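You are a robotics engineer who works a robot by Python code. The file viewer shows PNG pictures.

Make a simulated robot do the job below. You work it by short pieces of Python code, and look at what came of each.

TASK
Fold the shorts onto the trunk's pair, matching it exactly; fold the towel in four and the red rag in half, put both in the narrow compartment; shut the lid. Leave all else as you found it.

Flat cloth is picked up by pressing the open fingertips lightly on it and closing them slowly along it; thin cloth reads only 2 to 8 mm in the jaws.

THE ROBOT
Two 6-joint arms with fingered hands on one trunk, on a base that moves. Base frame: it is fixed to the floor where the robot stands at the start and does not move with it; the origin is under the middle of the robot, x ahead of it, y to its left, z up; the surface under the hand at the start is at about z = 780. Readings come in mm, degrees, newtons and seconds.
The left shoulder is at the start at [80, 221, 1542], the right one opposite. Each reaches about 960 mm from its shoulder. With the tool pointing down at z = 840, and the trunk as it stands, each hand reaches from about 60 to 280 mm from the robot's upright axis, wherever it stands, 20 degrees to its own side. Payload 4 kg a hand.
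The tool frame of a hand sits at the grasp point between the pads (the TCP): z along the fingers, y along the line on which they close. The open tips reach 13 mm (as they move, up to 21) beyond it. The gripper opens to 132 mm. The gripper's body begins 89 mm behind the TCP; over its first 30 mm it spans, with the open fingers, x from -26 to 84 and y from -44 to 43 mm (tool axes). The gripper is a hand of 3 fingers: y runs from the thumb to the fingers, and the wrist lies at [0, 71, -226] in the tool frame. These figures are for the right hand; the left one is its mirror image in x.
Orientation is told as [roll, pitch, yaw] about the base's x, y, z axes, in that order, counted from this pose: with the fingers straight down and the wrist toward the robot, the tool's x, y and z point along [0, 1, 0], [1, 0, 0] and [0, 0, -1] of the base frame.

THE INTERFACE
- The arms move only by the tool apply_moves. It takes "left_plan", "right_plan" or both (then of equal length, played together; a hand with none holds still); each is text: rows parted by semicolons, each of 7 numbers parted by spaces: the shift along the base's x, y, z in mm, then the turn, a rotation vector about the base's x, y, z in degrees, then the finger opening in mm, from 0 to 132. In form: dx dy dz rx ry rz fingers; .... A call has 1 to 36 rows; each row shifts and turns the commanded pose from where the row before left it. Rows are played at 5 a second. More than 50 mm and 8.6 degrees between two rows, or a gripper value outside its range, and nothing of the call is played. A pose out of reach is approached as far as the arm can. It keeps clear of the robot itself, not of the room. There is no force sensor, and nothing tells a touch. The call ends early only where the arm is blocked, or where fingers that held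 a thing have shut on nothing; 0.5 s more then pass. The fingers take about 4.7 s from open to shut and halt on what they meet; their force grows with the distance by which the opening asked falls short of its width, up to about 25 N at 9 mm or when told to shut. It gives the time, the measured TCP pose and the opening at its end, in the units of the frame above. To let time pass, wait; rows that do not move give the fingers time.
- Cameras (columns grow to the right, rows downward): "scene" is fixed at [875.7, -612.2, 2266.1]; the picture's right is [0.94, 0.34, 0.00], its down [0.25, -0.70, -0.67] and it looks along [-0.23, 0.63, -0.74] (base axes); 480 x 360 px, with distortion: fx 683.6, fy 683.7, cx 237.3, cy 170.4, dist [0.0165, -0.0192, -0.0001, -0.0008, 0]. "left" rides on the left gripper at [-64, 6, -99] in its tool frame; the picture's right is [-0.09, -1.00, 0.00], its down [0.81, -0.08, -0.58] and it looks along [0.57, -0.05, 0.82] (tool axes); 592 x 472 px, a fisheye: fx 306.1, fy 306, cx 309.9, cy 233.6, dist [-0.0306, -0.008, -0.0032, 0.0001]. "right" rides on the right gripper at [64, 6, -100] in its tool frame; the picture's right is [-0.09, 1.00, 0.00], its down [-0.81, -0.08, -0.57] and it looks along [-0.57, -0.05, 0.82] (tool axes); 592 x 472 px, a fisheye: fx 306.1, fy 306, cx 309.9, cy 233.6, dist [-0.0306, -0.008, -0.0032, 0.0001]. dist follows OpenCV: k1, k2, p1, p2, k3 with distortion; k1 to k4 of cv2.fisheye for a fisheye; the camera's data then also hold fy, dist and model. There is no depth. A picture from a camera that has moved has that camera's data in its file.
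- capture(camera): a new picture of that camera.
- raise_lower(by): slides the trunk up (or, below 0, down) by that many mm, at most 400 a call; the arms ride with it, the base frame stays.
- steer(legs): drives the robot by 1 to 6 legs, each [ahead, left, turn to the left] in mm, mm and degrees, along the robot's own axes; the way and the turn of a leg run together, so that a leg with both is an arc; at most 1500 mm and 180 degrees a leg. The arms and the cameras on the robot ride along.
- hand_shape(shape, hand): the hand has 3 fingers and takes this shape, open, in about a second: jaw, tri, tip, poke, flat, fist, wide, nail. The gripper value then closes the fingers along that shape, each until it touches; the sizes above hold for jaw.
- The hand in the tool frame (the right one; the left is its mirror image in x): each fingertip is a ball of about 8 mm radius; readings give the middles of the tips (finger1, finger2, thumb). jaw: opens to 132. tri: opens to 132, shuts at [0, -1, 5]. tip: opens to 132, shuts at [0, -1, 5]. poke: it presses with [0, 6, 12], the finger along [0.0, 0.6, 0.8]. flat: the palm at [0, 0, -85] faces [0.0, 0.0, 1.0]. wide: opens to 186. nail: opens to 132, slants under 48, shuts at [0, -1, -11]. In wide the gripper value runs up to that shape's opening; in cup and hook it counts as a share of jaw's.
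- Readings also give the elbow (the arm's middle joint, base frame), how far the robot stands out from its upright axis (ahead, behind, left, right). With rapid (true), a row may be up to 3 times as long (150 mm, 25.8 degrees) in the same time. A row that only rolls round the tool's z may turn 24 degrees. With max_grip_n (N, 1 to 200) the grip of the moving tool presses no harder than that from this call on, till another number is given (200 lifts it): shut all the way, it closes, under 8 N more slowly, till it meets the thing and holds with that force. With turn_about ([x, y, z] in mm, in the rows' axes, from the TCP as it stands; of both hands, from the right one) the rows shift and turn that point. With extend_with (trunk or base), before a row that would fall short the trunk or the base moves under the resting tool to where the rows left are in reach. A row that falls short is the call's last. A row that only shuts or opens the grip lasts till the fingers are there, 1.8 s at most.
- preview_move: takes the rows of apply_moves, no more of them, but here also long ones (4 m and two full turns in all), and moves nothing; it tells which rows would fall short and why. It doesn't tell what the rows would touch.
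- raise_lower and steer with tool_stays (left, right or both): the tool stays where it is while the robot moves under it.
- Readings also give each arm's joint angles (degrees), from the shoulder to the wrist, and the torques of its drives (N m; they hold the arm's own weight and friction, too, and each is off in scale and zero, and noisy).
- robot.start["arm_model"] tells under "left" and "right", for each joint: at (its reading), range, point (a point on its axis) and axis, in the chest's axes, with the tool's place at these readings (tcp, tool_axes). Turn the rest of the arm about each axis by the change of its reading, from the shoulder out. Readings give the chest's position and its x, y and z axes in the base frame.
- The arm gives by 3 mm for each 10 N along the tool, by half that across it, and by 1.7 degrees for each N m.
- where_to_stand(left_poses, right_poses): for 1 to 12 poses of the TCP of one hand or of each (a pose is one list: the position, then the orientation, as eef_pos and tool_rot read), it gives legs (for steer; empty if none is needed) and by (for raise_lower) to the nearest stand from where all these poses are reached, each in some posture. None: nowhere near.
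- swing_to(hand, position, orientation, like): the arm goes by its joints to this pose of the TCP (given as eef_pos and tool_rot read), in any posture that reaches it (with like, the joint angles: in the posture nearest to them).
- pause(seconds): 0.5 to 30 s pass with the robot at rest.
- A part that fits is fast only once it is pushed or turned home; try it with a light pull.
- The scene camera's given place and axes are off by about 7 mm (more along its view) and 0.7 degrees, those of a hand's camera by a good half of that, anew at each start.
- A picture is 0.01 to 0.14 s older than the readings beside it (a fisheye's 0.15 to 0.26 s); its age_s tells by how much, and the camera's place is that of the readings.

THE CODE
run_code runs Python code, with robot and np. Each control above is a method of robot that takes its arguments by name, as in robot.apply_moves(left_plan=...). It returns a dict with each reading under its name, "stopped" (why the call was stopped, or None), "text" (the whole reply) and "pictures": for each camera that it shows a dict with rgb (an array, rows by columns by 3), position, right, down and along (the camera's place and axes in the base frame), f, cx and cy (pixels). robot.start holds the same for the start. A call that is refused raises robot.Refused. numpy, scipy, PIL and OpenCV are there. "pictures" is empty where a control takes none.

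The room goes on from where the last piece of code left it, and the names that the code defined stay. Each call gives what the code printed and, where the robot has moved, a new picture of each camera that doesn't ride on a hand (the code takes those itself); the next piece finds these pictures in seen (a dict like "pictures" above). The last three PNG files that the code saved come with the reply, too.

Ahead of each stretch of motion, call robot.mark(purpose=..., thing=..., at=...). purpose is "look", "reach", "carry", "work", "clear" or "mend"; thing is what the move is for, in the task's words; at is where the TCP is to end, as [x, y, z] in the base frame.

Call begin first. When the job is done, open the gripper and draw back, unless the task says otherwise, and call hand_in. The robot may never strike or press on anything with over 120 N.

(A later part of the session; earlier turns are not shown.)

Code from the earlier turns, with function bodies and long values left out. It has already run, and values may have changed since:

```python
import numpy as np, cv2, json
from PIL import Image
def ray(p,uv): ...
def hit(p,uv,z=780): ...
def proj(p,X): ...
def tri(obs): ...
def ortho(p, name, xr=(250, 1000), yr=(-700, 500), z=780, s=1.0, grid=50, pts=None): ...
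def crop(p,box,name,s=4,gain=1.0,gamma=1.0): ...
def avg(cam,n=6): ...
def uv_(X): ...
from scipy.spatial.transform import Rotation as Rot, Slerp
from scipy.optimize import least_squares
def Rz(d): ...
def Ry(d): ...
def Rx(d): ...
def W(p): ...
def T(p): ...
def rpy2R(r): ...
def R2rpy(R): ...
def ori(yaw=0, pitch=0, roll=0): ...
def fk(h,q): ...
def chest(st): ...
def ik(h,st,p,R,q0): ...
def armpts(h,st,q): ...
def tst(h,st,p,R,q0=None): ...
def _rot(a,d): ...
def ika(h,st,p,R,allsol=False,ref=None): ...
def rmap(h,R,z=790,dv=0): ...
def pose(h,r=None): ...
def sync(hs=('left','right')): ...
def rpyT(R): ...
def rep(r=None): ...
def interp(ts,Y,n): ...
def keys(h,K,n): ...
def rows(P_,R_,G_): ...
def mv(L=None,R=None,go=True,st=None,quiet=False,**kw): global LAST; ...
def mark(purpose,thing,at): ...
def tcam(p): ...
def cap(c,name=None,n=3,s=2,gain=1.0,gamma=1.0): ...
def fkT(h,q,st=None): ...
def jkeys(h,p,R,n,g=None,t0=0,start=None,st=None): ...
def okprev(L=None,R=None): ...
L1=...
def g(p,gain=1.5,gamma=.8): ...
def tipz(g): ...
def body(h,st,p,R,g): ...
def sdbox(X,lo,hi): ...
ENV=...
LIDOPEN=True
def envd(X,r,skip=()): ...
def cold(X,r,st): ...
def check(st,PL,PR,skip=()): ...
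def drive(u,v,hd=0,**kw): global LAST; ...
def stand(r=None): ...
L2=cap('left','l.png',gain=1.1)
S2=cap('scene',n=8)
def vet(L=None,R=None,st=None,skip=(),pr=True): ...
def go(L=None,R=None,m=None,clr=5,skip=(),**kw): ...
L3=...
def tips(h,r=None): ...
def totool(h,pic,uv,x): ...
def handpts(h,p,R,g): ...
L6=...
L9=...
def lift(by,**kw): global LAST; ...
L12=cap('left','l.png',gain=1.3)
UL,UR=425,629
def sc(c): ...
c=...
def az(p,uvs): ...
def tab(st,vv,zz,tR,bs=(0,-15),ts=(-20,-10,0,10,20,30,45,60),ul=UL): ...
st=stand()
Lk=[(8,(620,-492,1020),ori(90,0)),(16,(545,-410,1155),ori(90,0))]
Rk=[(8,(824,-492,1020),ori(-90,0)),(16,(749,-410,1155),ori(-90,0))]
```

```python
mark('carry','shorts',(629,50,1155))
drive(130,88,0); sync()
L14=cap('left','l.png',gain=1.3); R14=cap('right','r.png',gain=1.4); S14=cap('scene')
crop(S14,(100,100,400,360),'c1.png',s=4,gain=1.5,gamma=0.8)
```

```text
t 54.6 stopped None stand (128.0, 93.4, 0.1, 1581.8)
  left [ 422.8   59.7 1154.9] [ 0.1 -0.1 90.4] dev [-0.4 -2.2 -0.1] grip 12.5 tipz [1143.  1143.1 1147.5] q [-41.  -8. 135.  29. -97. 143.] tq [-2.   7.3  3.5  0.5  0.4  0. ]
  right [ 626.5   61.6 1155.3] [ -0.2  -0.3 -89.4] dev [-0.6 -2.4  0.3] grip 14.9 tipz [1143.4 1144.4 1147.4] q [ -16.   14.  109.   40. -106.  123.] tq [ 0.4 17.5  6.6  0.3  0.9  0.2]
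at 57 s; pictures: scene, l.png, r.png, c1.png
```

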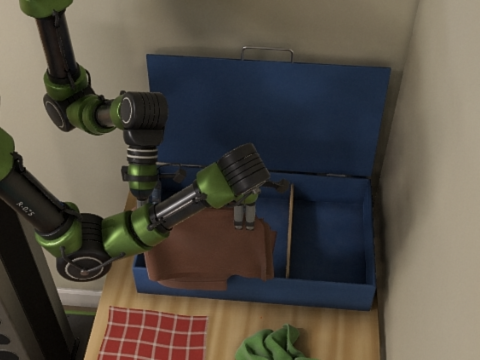

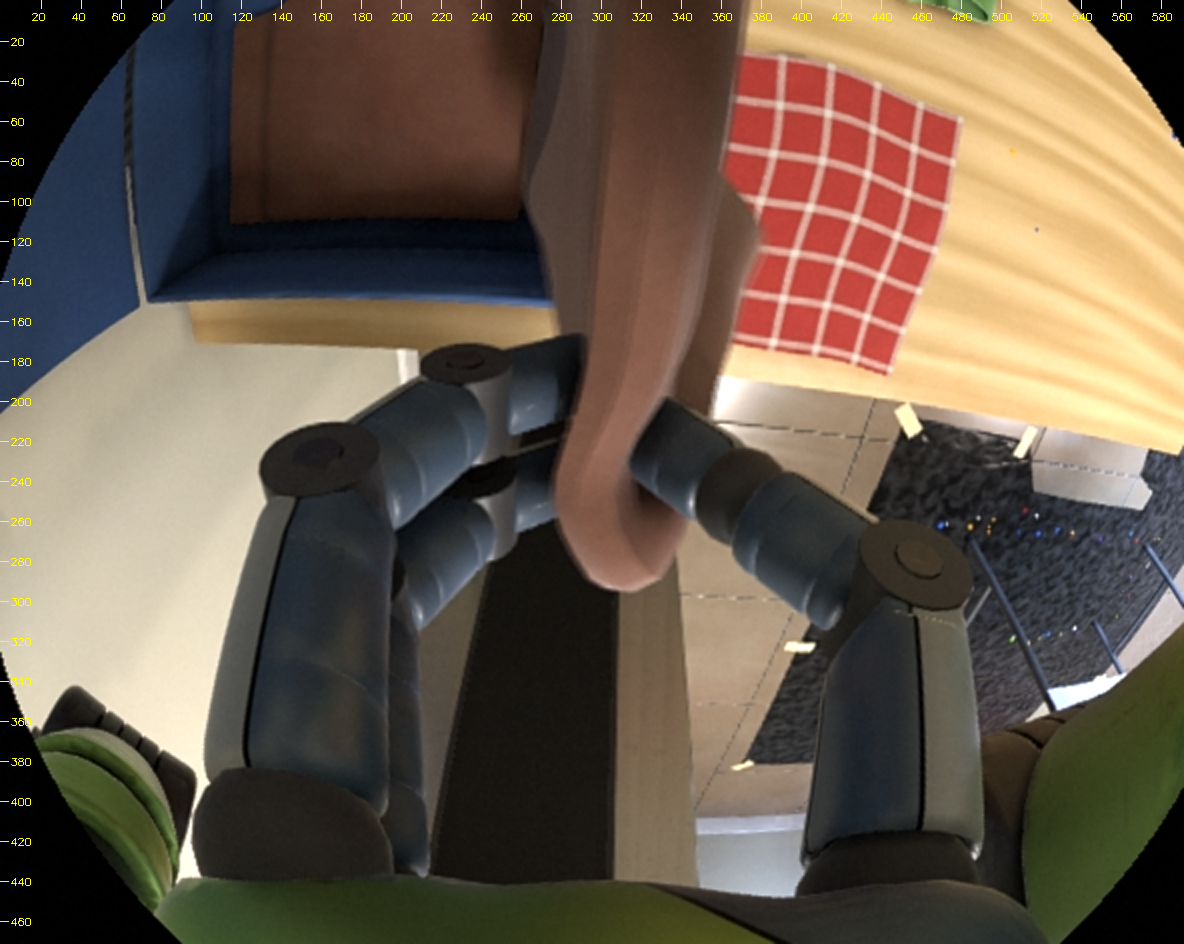

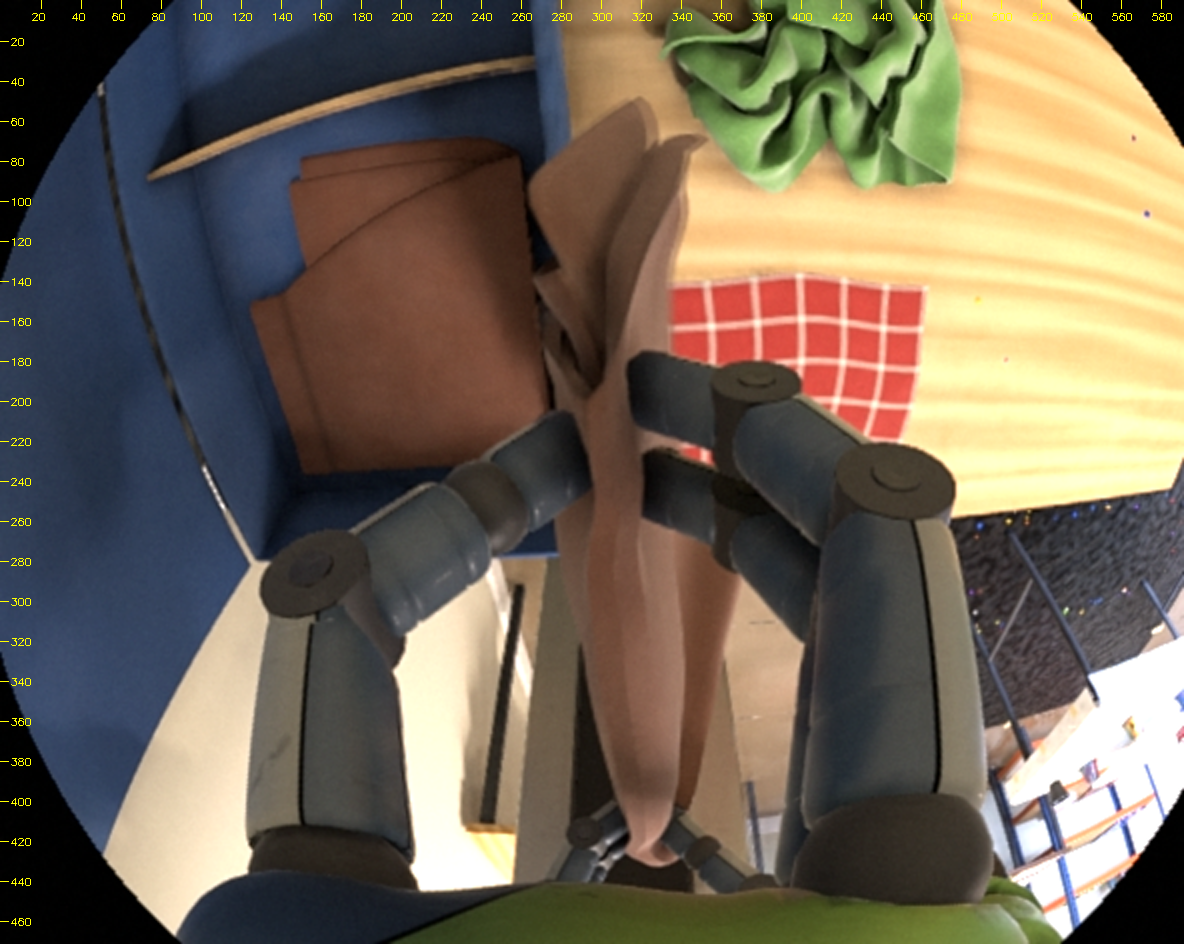

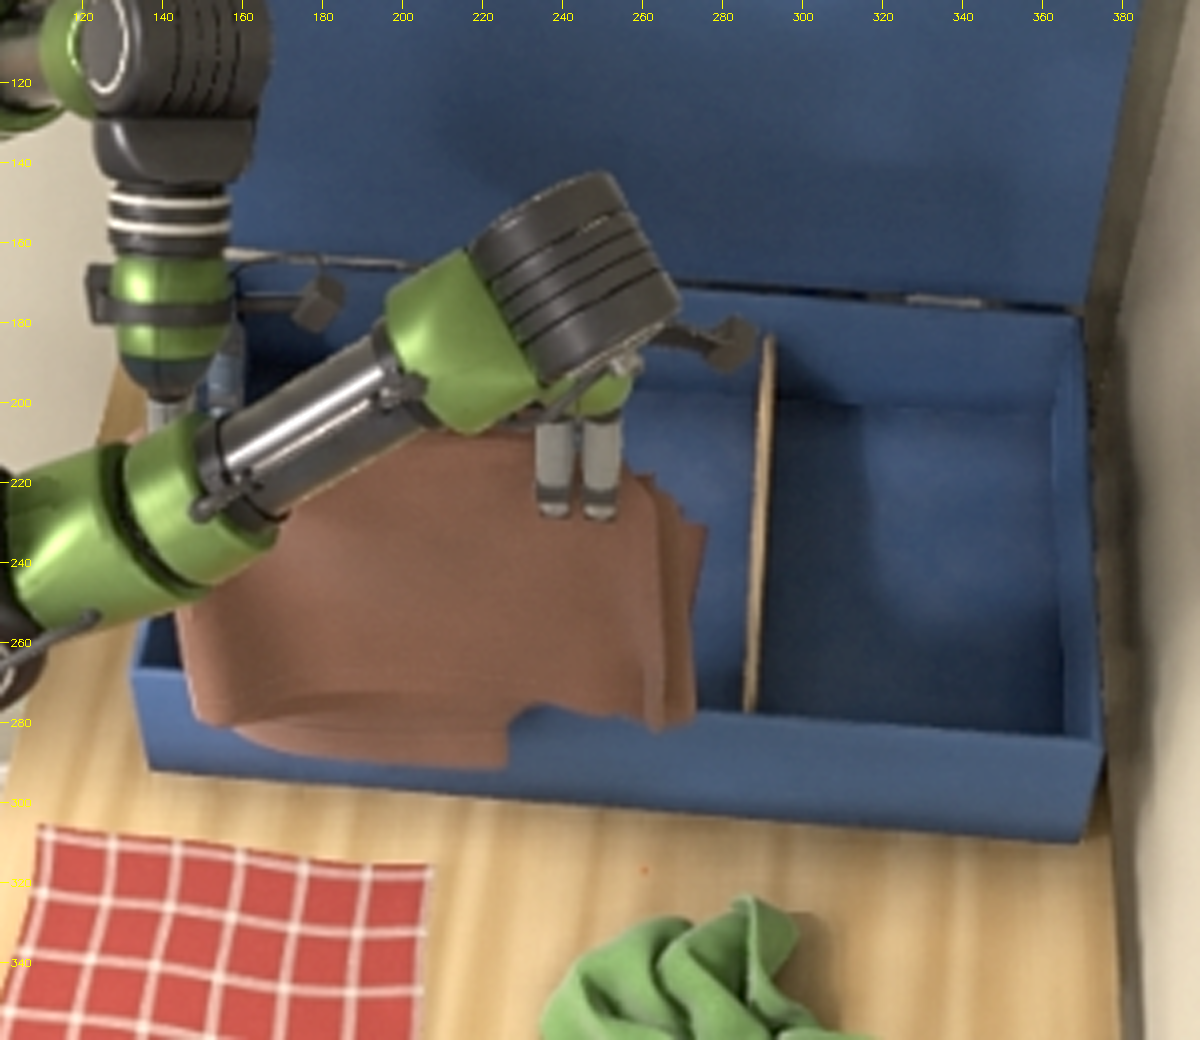

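```python
a=ortho(g(L14,1.6,.8),None,xr=(330,760),yr=(60,450),z=794,s=1.8); b=ortho(g(R14,1.6,.8),None,xr=(330,760),yr=(60,450),z=794,s=1.8)
Image.fromarray(np.hstack([a,b])).save('o1.png')
print('waist near',tri([(L14,(114.5,111.5)),(R14,(151,236)),(L2,(348,419))]))
print('waist far',tri([(R14,(124.5,151.5)),(L1,(344,350)),(L2,(289,372))]))
print('hem A',tri([(R14,(149.5,79)),(L1,(296.5,283))]),'hem B',tri([(R14,(144,91)),(L1,(303.5,295))]))
print('fold far',hit(R14,[(259,76)],790).round(1),'fold near',hit(L14,[(258,109)],790).round(1))
def hitv(p,uv,v):
    d=ray(p,uv); o=p['position']; return (o+d*((v-o[1])/d[:,1])[:,None]).round(0)
print('hanging',hitv(S14,[(226,291),(190,290),(160,282),(149,280),(273,279),(265,282)],62))
print('hem A corner',tri([(S14,(273,279)),(R14,(320,49))]),'hem B',tri([(S14,(265,282)),(R14,(350,69))]))
print('divider top',tri([(R14,(74,88)),(L1,(257,337))]),tri([(R14,(74,88)),(S2,(292,183.5))]))
```

```text
waist near (array([386.7, 406.9, 788.2]), [4.2, 5.0, 0.9])
waist far (array([575.5, 403.3, 788. ]), [2.1, 2.5, 2.4])
hem A (array([691.1, 315.8, 784. ]), [2.3, 2.3]) hem B (array([673.2, 329.6, 787.2]), [1.8, 1.8])
fold far [[654.6 133.2 790. ]] fold near [[386.  135.4 790. ]]
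hanging [[582.  62. 857.]
 [494.  62. 849.]
 [424.  62. 874.]
 [397.  62. 879.]
 [692.  62. 923.]
 [674.  62. 908.]]
hem A corner (array([690.3,  45.5, 948.6]), [1.7, 1.7]) hem B (array([671.4,  20.7, 972.6]), [3.2, 3.2])
divider top (array([726. , 433.6, 849.4]), [1.4, 1.4]) (array([724.2, 394.3, 888.3]), [4.0, 4.0])
at 57 s; pictures: o1.png
```

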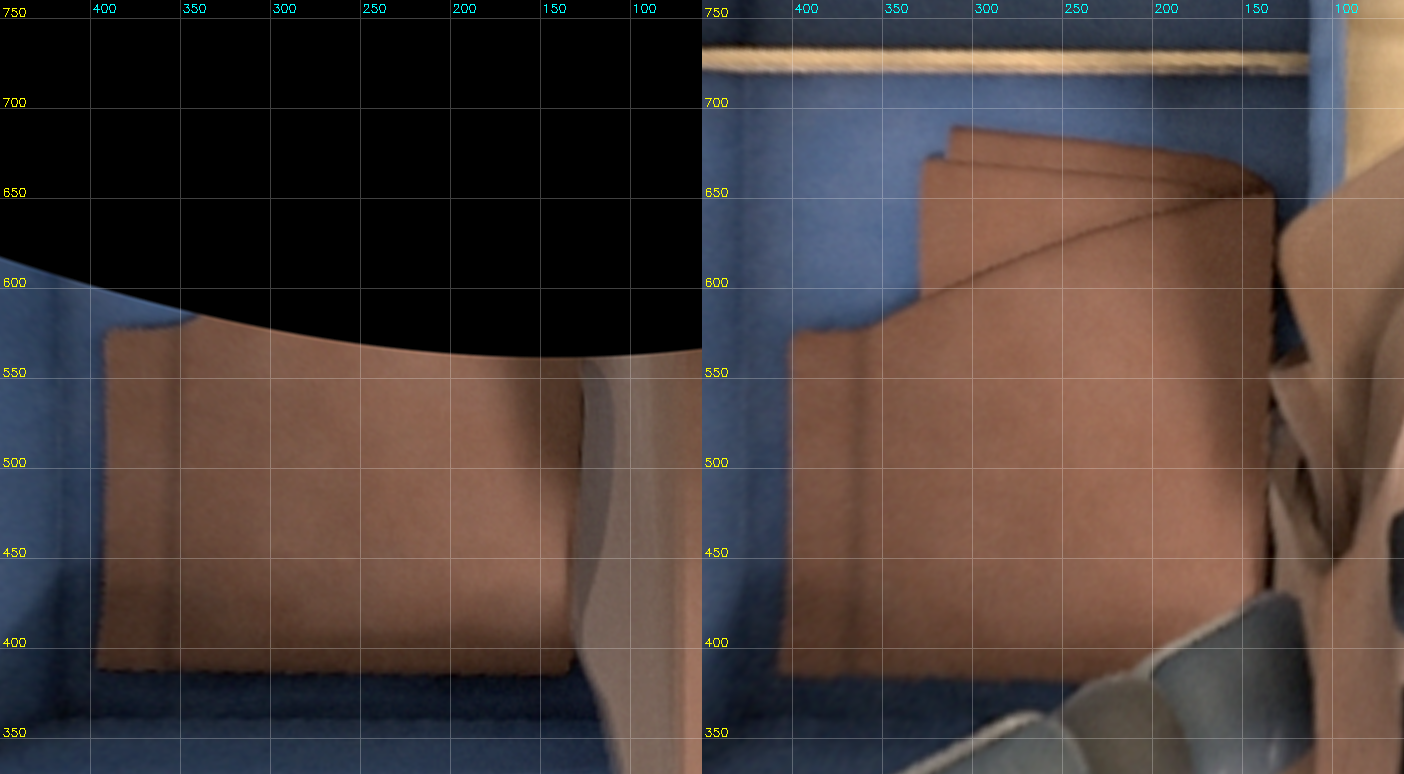

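```python
PIC={k:globals()[k] for k in ['L0t','L1','L2','L6','L7','L9','L11','L12','L13','L14','R0t','R1','R2','R4','R6','R7','R9','R12','R13','R14']}; PIC['S']=S2
F={'dot':([('L0t',501,154.5),('L1',332,127.7),('L2',303.7,253.3),('S',260.5,317),('L13',75.5,43),('R13',92,174.5)],781),
'tfb':([('L0t',287,175.5),('L1',199,121),('L2',196,184),('L6',108,294),('S',369,310),('R13',51,67.5)],781),
'tft':([('L0t',234.5,209),('L1',147.5,137),('S',375.5,285.5)],None),
'tnb':([('S',137,292),('L13',78,187),('L1',568,266),('L6',None,None)][:3],781),
'tnt':([('S',132.5,267),('L13',51,212.5),('L1',577,333),('R13',115,318)],None),
'tbn':([('S',157,165),('L14',72.5,150),('R14',128,280)],None),
'tbf':([('S',369.5,178.5),('L0t',288,391),('L1',177,296)],None),
'r1':([('L1',439,155),('L2',373.5,303),('R0t',245,27),('S',207,316),('L13',80.5,104),('R13',115.5,228)],782.5),
'r2':([('L2',479.5,172),('R0t',322.5,229),('R1',507,63),('L7',531,257),('L13',187.5,93.5),('R13',212.5,219),('L14',481,58),('R14',463,143),('L9',48,229)],782.5),
'r3':([('R0t',76,130),('S',109,306.5),('L13',97.5,211)],782.5),
'r4':([('R1',363,42),('L6',577,283),('L14',446,187),('R13',236,306)],782.5),
'bd':([('L13',377,39.5),('R13',365,151.5),('R14',572.5,106)],781),
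'od':([('L7',570,198.5),('L9',82,243),('L12',82.5,243),('L13',221.5,99.5),('L14',506,75),('R14',488,149)],781),
'sb':([('L6',450,88),('L13',250,136.5),('L14',517.5,114),('L11',99.5,346),('R14',502,179)],781),
'c1':([('R2',176,329.5),('R1',346,401),('R4',214,281.5),('L13',451,252)],780),
'c2':([('R6',449,107),('R7',381,121),('R9',560,40),('R12',557,30)],780),
'mwn':([('L14',114.5,111.5),('R14',151,236),('L2',348,419),('S',170,197)],None),
'mwf':([('R14',124.5,151.5),('L1',344,350),('L2',289,372),('S',237,203)],None),
'mA':([('R14',149.5,79),('L1',296.5,283),('S',276.5,231.5)],None),
'mB':([('R14',144,91),('L1',303.5,295),('S',269.5,226)],None),
'div':([('R14',74,88),('L1',257,337),('S',292,183.5),('L0t',410,409)],None)}
def corr(p,x):
    q=dict(p); R=np.array([p['right'],p['down'],p['along']]).T
    q['position']=p['position']+R@x[:3]; R2=R@Rot.from_rotvec(np.radians(x[3:6])).as_matrix()
    q['right'],q['down'],q['along']=R2.T; return q
names=list(F); X0=np.array([tri([(PIC[k],(a,b)) for k,a,b in F[n][0]])[0] for n in names]); pk=list(PIC)
ci={'L':0,'R':1,'S':2}
def resid(x,det=False):
    C=x[:18].reshape(3,6); X=x[18:18+3*len(names)].reshape(-1,3); D=x[18+3*len(names):].reshape(-1,3)
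    pc={k:corr(PIC[k],C[ci[k[0]]]) for k in pk}
    for i,k in enumerate(pk): pc[k]['position']=pc[k]['position']+D[i]
    r=[]
    for n,Xi in zip(names,X):
        for k,a,b in F[n][0]:
            e=(proj(pc[k],Xi)[0]-[a,b]); r+=list(e/0.8)
            if det and np.abs(e).max()>2: print(n,k,e.round(1))
        if F[n][1]: r.append((Xi[2]-F[n][1])/1.0)
    r+=list((C[:2,:3]/3).ravel())+list((C[:2,3:]/.4).ravel())+list(C[2,:3]/7)+list(C[2,3:]/.7)+list((D/0.8).ravel())
    return np.array(r)
s=least_squares(resid,np.r_[np.zeros(18),X0.ravel(),np.zeros(3*len(pk))],loss='soft_l1')
resid(s.x,True); CAL=s.x[:18].reshape(3,6); print(CAL.round(2),'rms',np.sqrt(np.mean(s.fun**2)))
XF=dict(zip(names,s.x[18:18+3*len(names)].reshape(-1,3).round(1))); print(XF)
def cal(p,c): return corr(p,CAL[ci[c[0].upper()]])
```

```text
r1 R0t [-2.4  0.3]
r4 R13 [3.  0.1]
[[ 1.000e-01  2.200e+00 -3.020e+00 -9.000e-02 -4.700e-01 -1.900e-01]
 [ 5.240e+00 -8.300e-01 -4.260e+00  1.000e-02 -1.800e-01 -2.600e-01]
 [ 9.300e-01  5.540e+00 -1.353e+01  4.800e-01 -1.000e-02  5.000e-02]] rms 0.635763635077241
{'dot': array([668.9,  50.2, 780.8]), 'tfb': array([935.9,  90.8, 782.3]), 'tft': array([936.4,  92.2, 888.5]), 'tnb': array([350.3,  93.9, 781.1]), 'tnt': array([349.7,  94.2, 888.3]), 'tbn': array([353.4, 435.9, 892.9]), 'tbf': array([937. , 439.8, 891.6]), 'r1': array([537.9,  40.7, 782. ]), 'r2': array([ 532.2, -206.7,  782.3]), 'r3': array([289.1,  47.5, 782.6]), 'r4': array([ 282.9, -199.6,  781.9]), 'bd': array([ 637.9, -495.6,  780.8]), 'od': array([ 520.3, -265.8,  780.7]), 'sb': array([ 458.1, -313.9,  780.6]), 'c1': array([ 255.7, -730.1,  780. ]), 'c2': array([ 951.1, -731.9,  780.5]), 'mwn': array([386.8, 407.5, 793.2]), 'mwf': array([577.2, 397.7, 797.1]), 'mA': array([693. , 313.7, 789.3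]), 'mB': array([674.5, 327. , 793.1]), 'div': array([727.8, 432.2, 854.9])}
at 57 s; pictures: none, as the robot has not moved
```

```python
_cap=cap
def cap(c,name=None,**kw): return cal(_cap(c,name,**kw),c)
Sc=cal(S14,'s'); Rc=cal(R14,'r'); Lc=cal(L14,'l'); SM=cal(S2,'s')
print('fold far',hit(Rc,[(259,76),(273,200)],793).round(1),'fold near',hit(Lc,[(258,109)],793).round(1),'waist',hit(Lc,[(114.5,111.5),(116,15)],797).round(1),hit(Rc,[(151,236),(124.5,151.5)],797).round(1))
for v in (40,60,80): print(v,hitv(Sc,[(226,291),(190,290),(160,282)],v).tolist())
print('hem A corner',tri([(Sc,(273,279)),(Rc,(320,49))]),'hem B',tri([(Sc,(265,282)),(Rc,(350,69))]))
print('lid top',tri([(SM,(390,67.5)),(cal(L1,'l'),(64.5,386))]),tri([(SM,(390,67.5)),(cal(L2,'l'),(71,375))]))
print('baseboard',hit(SM,[(5,301),(95,309)],0).round(0))
ENV.update({'tfront':((350,92,778),(936,101,888)),'tnear':((350,92,778),(359,438,888)),'tfar':((927,92,778),(936,438,888)),'tback':((350,429,778),(936,438,890)),'div':((723,95,778),(733,432,857))})
def envd(X,r,skip=()):
    out={k:(sdbox(X,*b)-r).min() for k,b in ENV.items() if k not in skip}
    if LIDOPEN and 'lid' not in skip:
        a=np.radians(7); Y=X-[0,435,892]; Y=np.c_[Y[:,0],Y[:,1]*np.cos(a)-Y[:,2]*np.sin(a),Y[:,1]*np.sin(a)+Y[:,2]*np.cos(a)]
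        out['lid']=(sdbox(Y,(350,0,0),(936,12,385))-r).min()
    return out
UL,UR=423,627
def two(t,v,z,tL,bL,tR): return (t,(UL,v,z),Ry(bL)@Rx(tL)@ori(90)),(t,(UR,v,z),Rx(tR)@ori(-90))
KK=[two(5,135,1168,0,0,0),two(10,245,1135,22,-11,10),two(14,340,1102,36,-16,20),two(20,412,1072,38,-15,25)]
Lk=[k[0] for k in KK]; Rk=[k[1] for k in KK]
vet(Lk,Rk); print(okprev(Lk,Rk))
```

```text
fold far [[657.4 130.1 793. ]
 [442.1 136.4 793. ]] fold near [[384.6 139.7 793. ]] waist [[388.  404.3 797. ]
 [569.5 399.7 797. ]] [[388.6 406.1 797. ]
 [576.8 397.6 797. ]]
40 [[585.0, 40.0, 903.0], [499.0, 40.0, 895.0], [430.0, 40.0, 920.0]]
60 [[582.0, 60.0, 871.0], [495.0, 60.0, 864.0], [424.0, 60.0, 889.0]]
80 [[580.0, 80.0, 840.0], [491.0, 80.0, 832.0], [418.0, 80.0, 858.0]]
hem A corner (array([692. ,  42. , 963.9]), [0.5, 0.5]) hem B (array([673.6,  18.1, 985.9]), [1.6, 1.6])
lid top (array([ 937.9,  476.9, 1240.7]), [0.9, 0.9]) (array([ 938.7,  478.9, 1239.1]), [1.1, 1.1])
baseboard [[-324.  496.    0.]
 [  28.  491.    0.]]
{'mL': (2, 8), 'mR': (9, 0), 'arms': (39, 0), 'col': (16, 20), 'env': (23, 'Rlid', 20), 'step': [27.6, 6.4]}
True
at 60 s; pictures: scene
```

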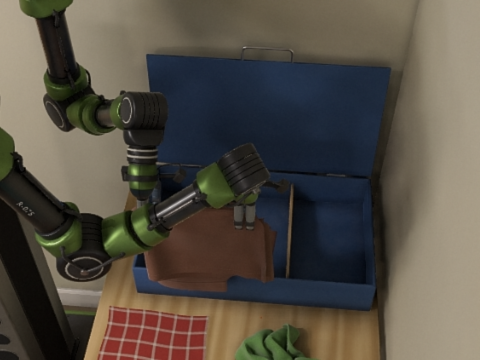

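```python
def two(t,v,z,tL,bL,tR,g=None,du=0): return (t,(UL+du,v+2,z),Ry(bL)@Rx(tL)@ori(90),g),(t,(UR+du,v-2,z),Rx(tR)@ori(-90),g)
KK=[two(5,135,1170,0,0,0),two(10,245,1135,22,-11,10),two(14,335,1108,36,-16,20),two(21,408,1095,40,-16,25)]
Lk=[k[0] for k in KK]; Rk=[k[1] for k in KK]
if go(Lk,Rk,('carry','shorts',(627,406,1095))):
    L15=cap('left','l.png',gain=1.3,n=1); R15=cap('right','r.png',gain=1.4,n=1); S15=cap('scene',n=2)
    crop(S15,(100,60,400,320),'c1.png',s=4,gain=1.5,gamma=0.8)
```

```text
{'mL': (2, 7), 'mR': (9, 0), 'arms': (39, 0), 'col': (27, 21), 'env': (31, 'Rlid', 21), 'step': [26.2, 6.4]}
t 65.0 stopped None stand (128.0, 93.4, 0.1, 1581.8)
  left [ 423.   410.4 1094.2] [-20.2 -38.3 102.6] dev [ 0.   0.4 -0.8] grip 12.2 tipz [1093.1 1086.6 1081.9] q [  1. -35. 140.   0. -89.  88.] tq [-2.  -1.   4.4 -0.4 -0.   0.1]
  right [ 626.9  405.9 1094.1] [ -0.1  25.  -90.1] dev [-0.1 -0.1 -0.9] grip 14.5 tipz [1077.8 1078.5 1089.7] q [-42.  29.  67.  54. -56. 117.] tq [ 1.5 22.5  8.6  0.6  1.   0.2]
at 66 s; pictures: scene, l.png, r.png, c1.png
```

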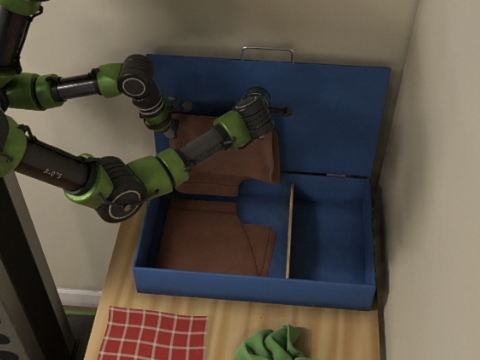

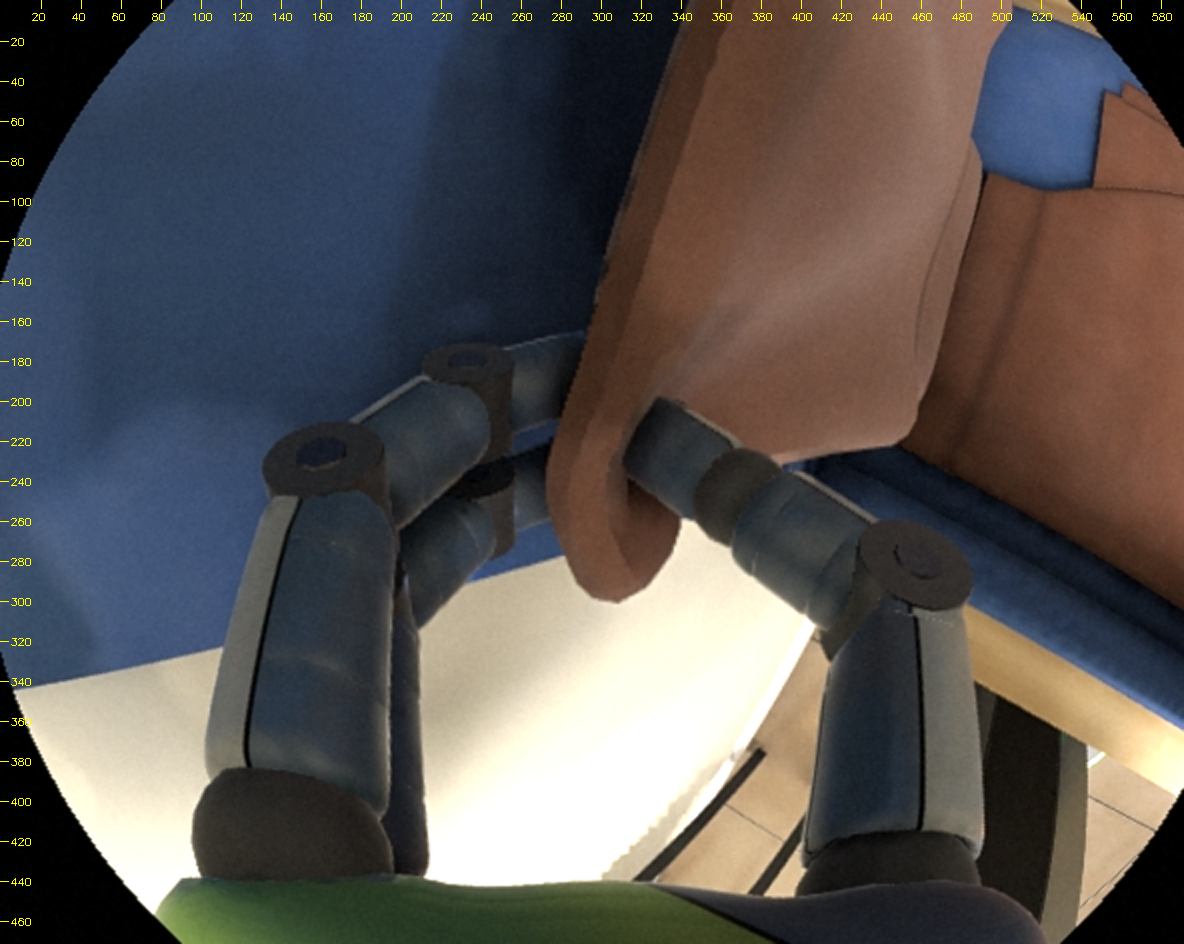

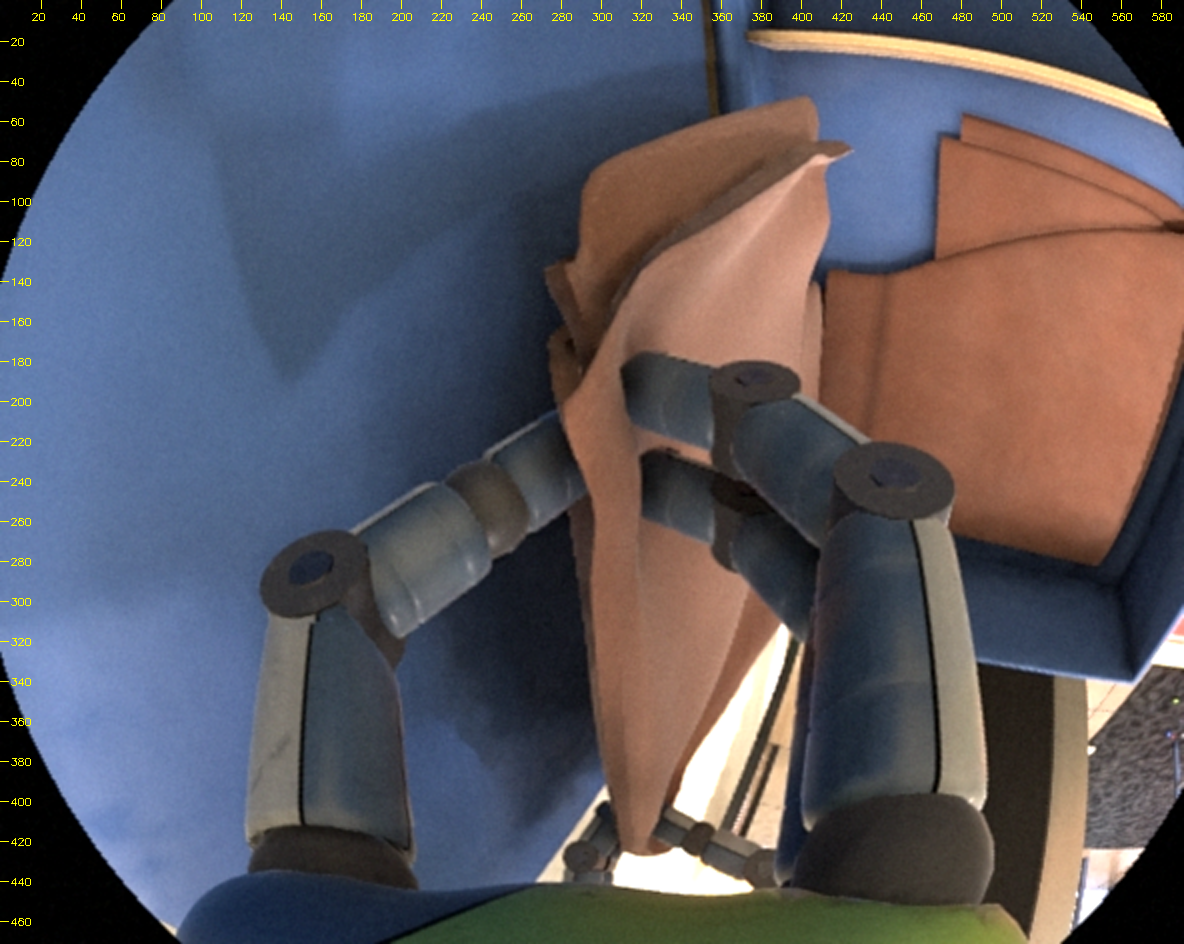

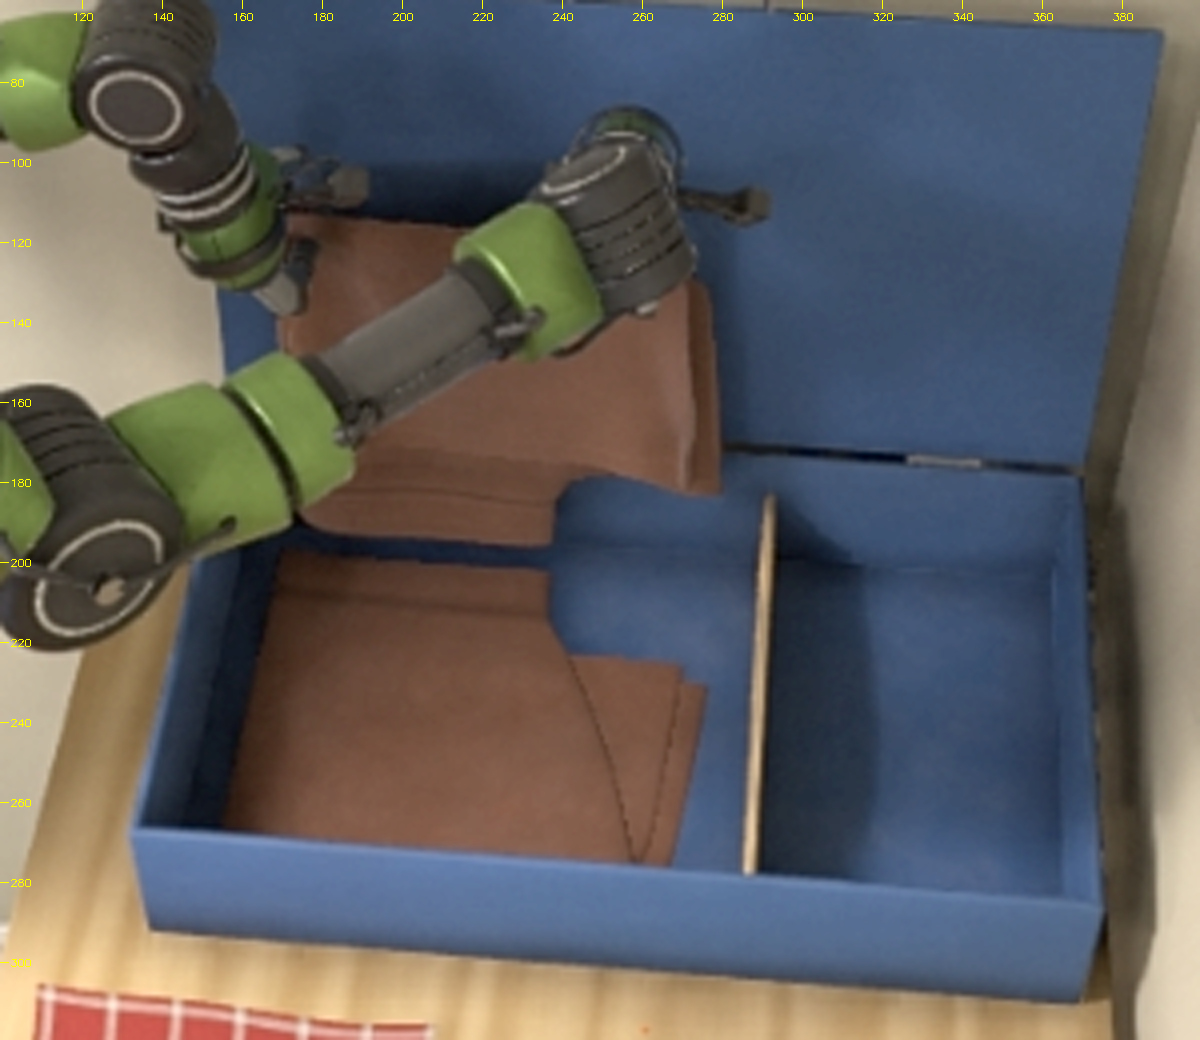

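```python
print('waist far',tri([(S15,(237.5,195.5)),(R15,(409,143)),(L15,(490,86))]))
print('hem A',tri([(S15,(279.5,183)),(R15,(404,48))]),'hem B',tri([(S15,(271,182)),(R15,(425,75))]))
print(hitv(S15,[(237.5,195.5),(200,194),(176,189)],395).tolist())
```

```text
waist far (array([573.5, 401.4, 819.5]), [6.9, 1.0, 6.4])
hem A (array([693.2, 394.2, 896.6]), [0.6, 0.6]) hem B (array([670.7, 373.4, 921.8]), [0.5, 0.5])
[[580.0, 395.0, 832.0], [476.0, 395.0, 828.0], [409.0, 395.0, 843.0]]
at 66 s; pictures: none, as the robot has not moved
```

```python
KK=[two(4,420,1072,40,-16,33),two(8,396,1054,40,-16,35),two(13,362,1012,38,-14,35)]
Lk=[k[0] for k in KK]; Rk=[k[1] for k in KK]
if go(Lk,Rk,('carry','shorts',(627,360,1012))):
    L16=cap('left','l.png',gain=1.3,n=1); R16=cap('right','r.png',gain=1.4,n=1); S16=cap('scene',n=2)
    crop(S16,(100,60,400,320),'c1.png',s=4,gain=1.5,gamma=0.8)
```

```text
{'mL': (7, 0), 'mR': (56, 0), 'arms': (109, 0), 'col': (13, 4), 'env': (18, 'Llid', 4), 'step': [14.1, 2.7]}
t 68.9 stopped None stand (128.1, 93.4, 0.1, 1581.8)
  left [ 423.   364.2 1011.6] [-17.3 -36.7 100.5] dev [-0.   0.2 -0.4] grip 12.2 tipz [1009.7 1004.   999.4] q [-12. -34. 126.  -1. -79. 102.] tq [-1.1 -1.   4.4 -0.3 -0.2  0.1]
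  right [ 627.6  358.2 1011.3] [  0.1  35.  -89.9] dev [ 0.6 -1.8 -0.7] grip 14.5 tipz [ 993.6  994.1 1008.1] q [-35.  23.  57.  78. -53.  89.] tq [ 1.4 20.9  8.3  0.7  0.7  0.1]
at 69 s; pictures: scene, l.png, r.png, c1.png
```

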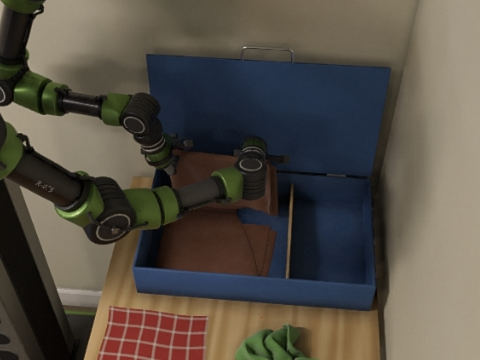

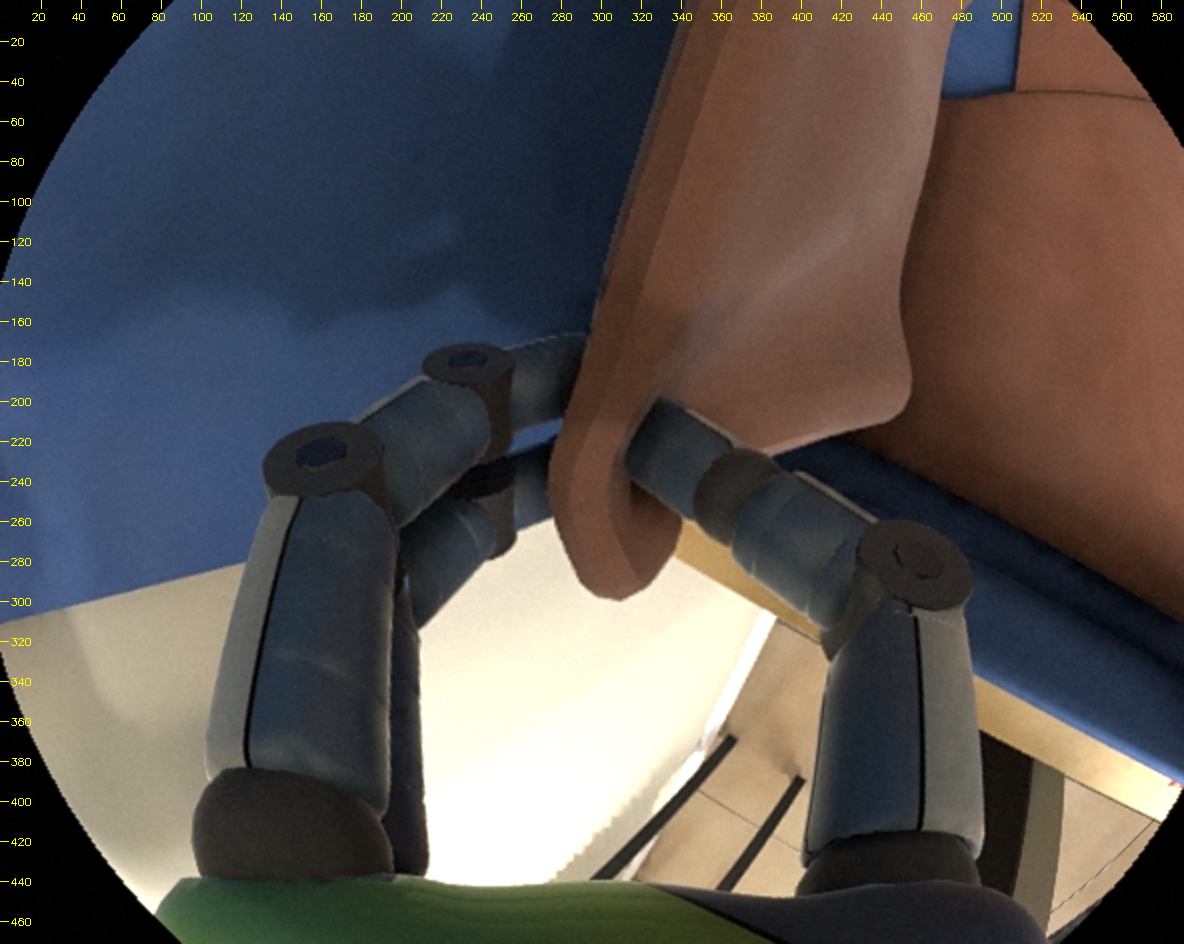

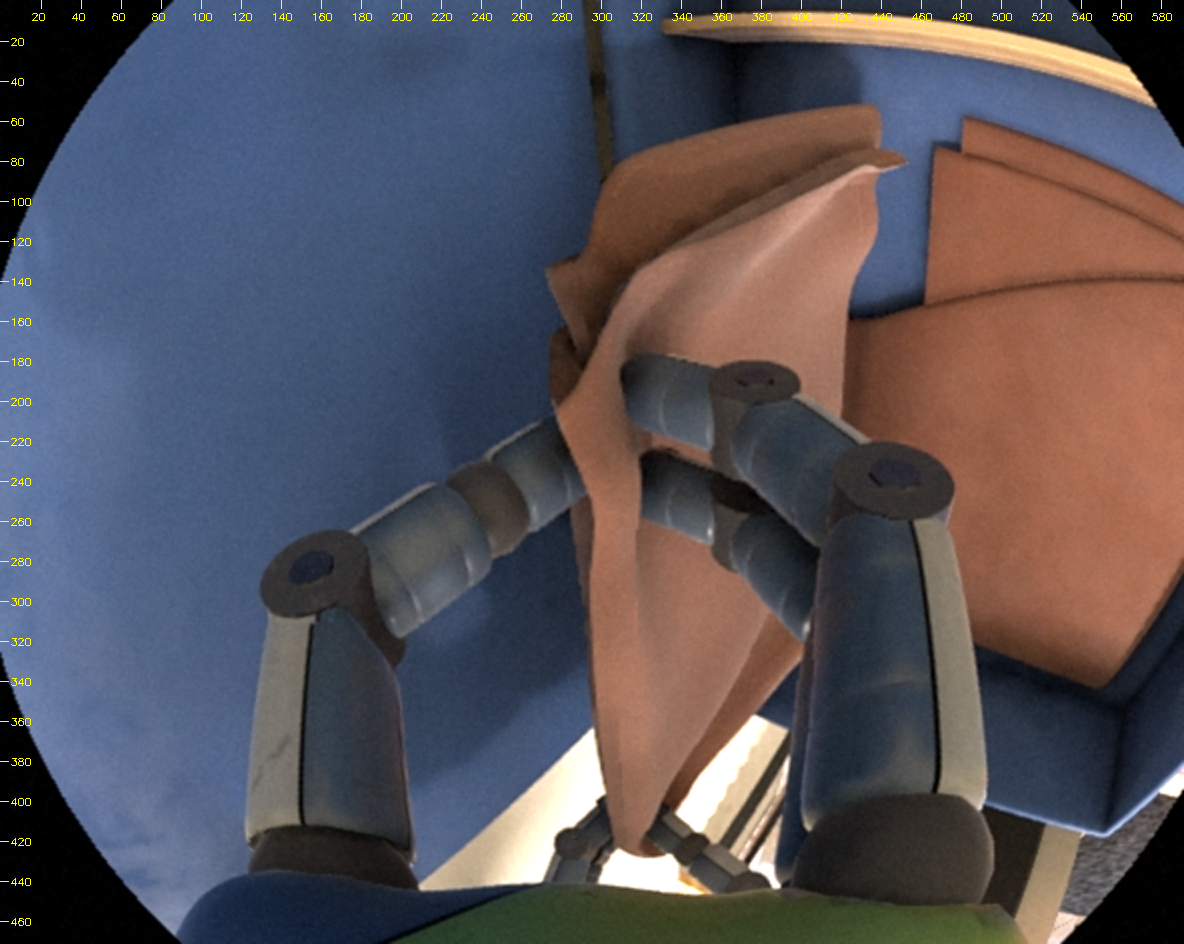

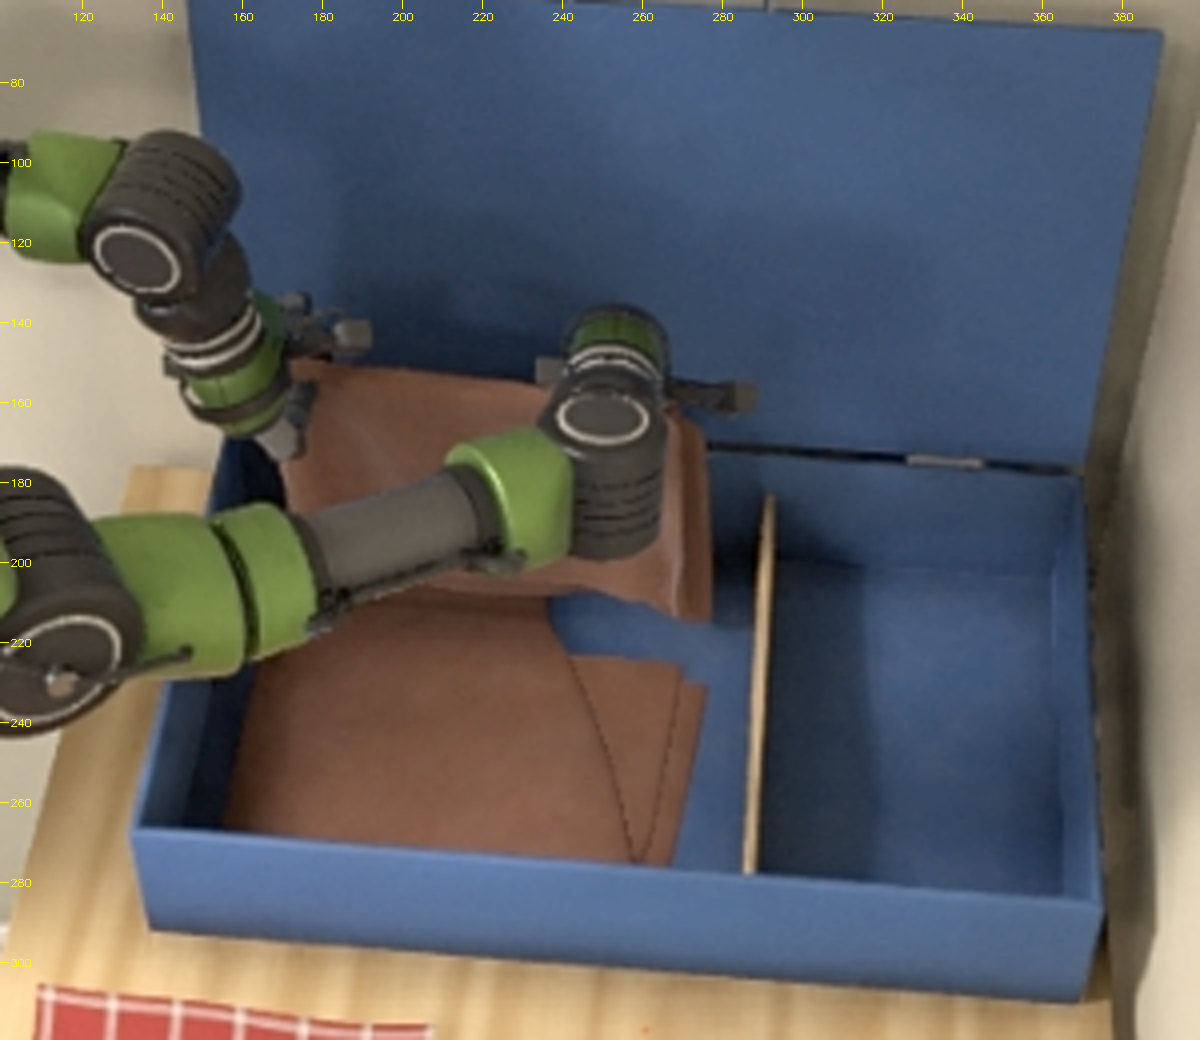

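```python
KK=[two(5,347,975,36,-12,35),two(9,300,964,30,-8,28),two(15,258,936,22,-4,20)]
Lk=[k[0] for k in KK]; Rk=[k[1] for k in KK]
if go(Lk,Rk,('carry','shorts',(627,256,936))):
    L17=cap('left','l.png',gain=1.3,n=1); R17=cap('right','r.png',gain=1.4,n=1); S17=cap('scene',n=2)
    crop(S17,(100,60,400,320),'c1.png',s=4,gain=1.5,gamma=0.8)
```

```text
{'mL': (21, 0), 'mR': (57, 13), 'arms': (94, 15), 'col': (68, 0), 'env': (61, 'Ltnear', 15), 'step': [14.3, 2.3]}
t 72.8 stopped None stand (128.1, 93.4, 0.1, 1581.8)
  left [423.2 259.8 935.9] [ -4.2 -22.1  91.7] dev [ 0.2 -0.2 -0.1] grip 11.9 tipz [928.5 927.5 925.5] q [-21. -25. 112.  16. -77. 108.] tq [-2.4  1.4  4.2  0.2 -0.1  0.1]
  right [627.4 253.8 935.8] [  0.1  20.1 -89.9] dev [ 0.4 -2.2 -0.2] grip 14.2 tipz [920.3 920.9 930.7] q [-29.  18.  58.  63. -58.  93.] tq [ 0.7 18.5  8.   0.6  0.7  0.2]
at 73 s; pictures: scene, l.png, r.png, c1.png
```

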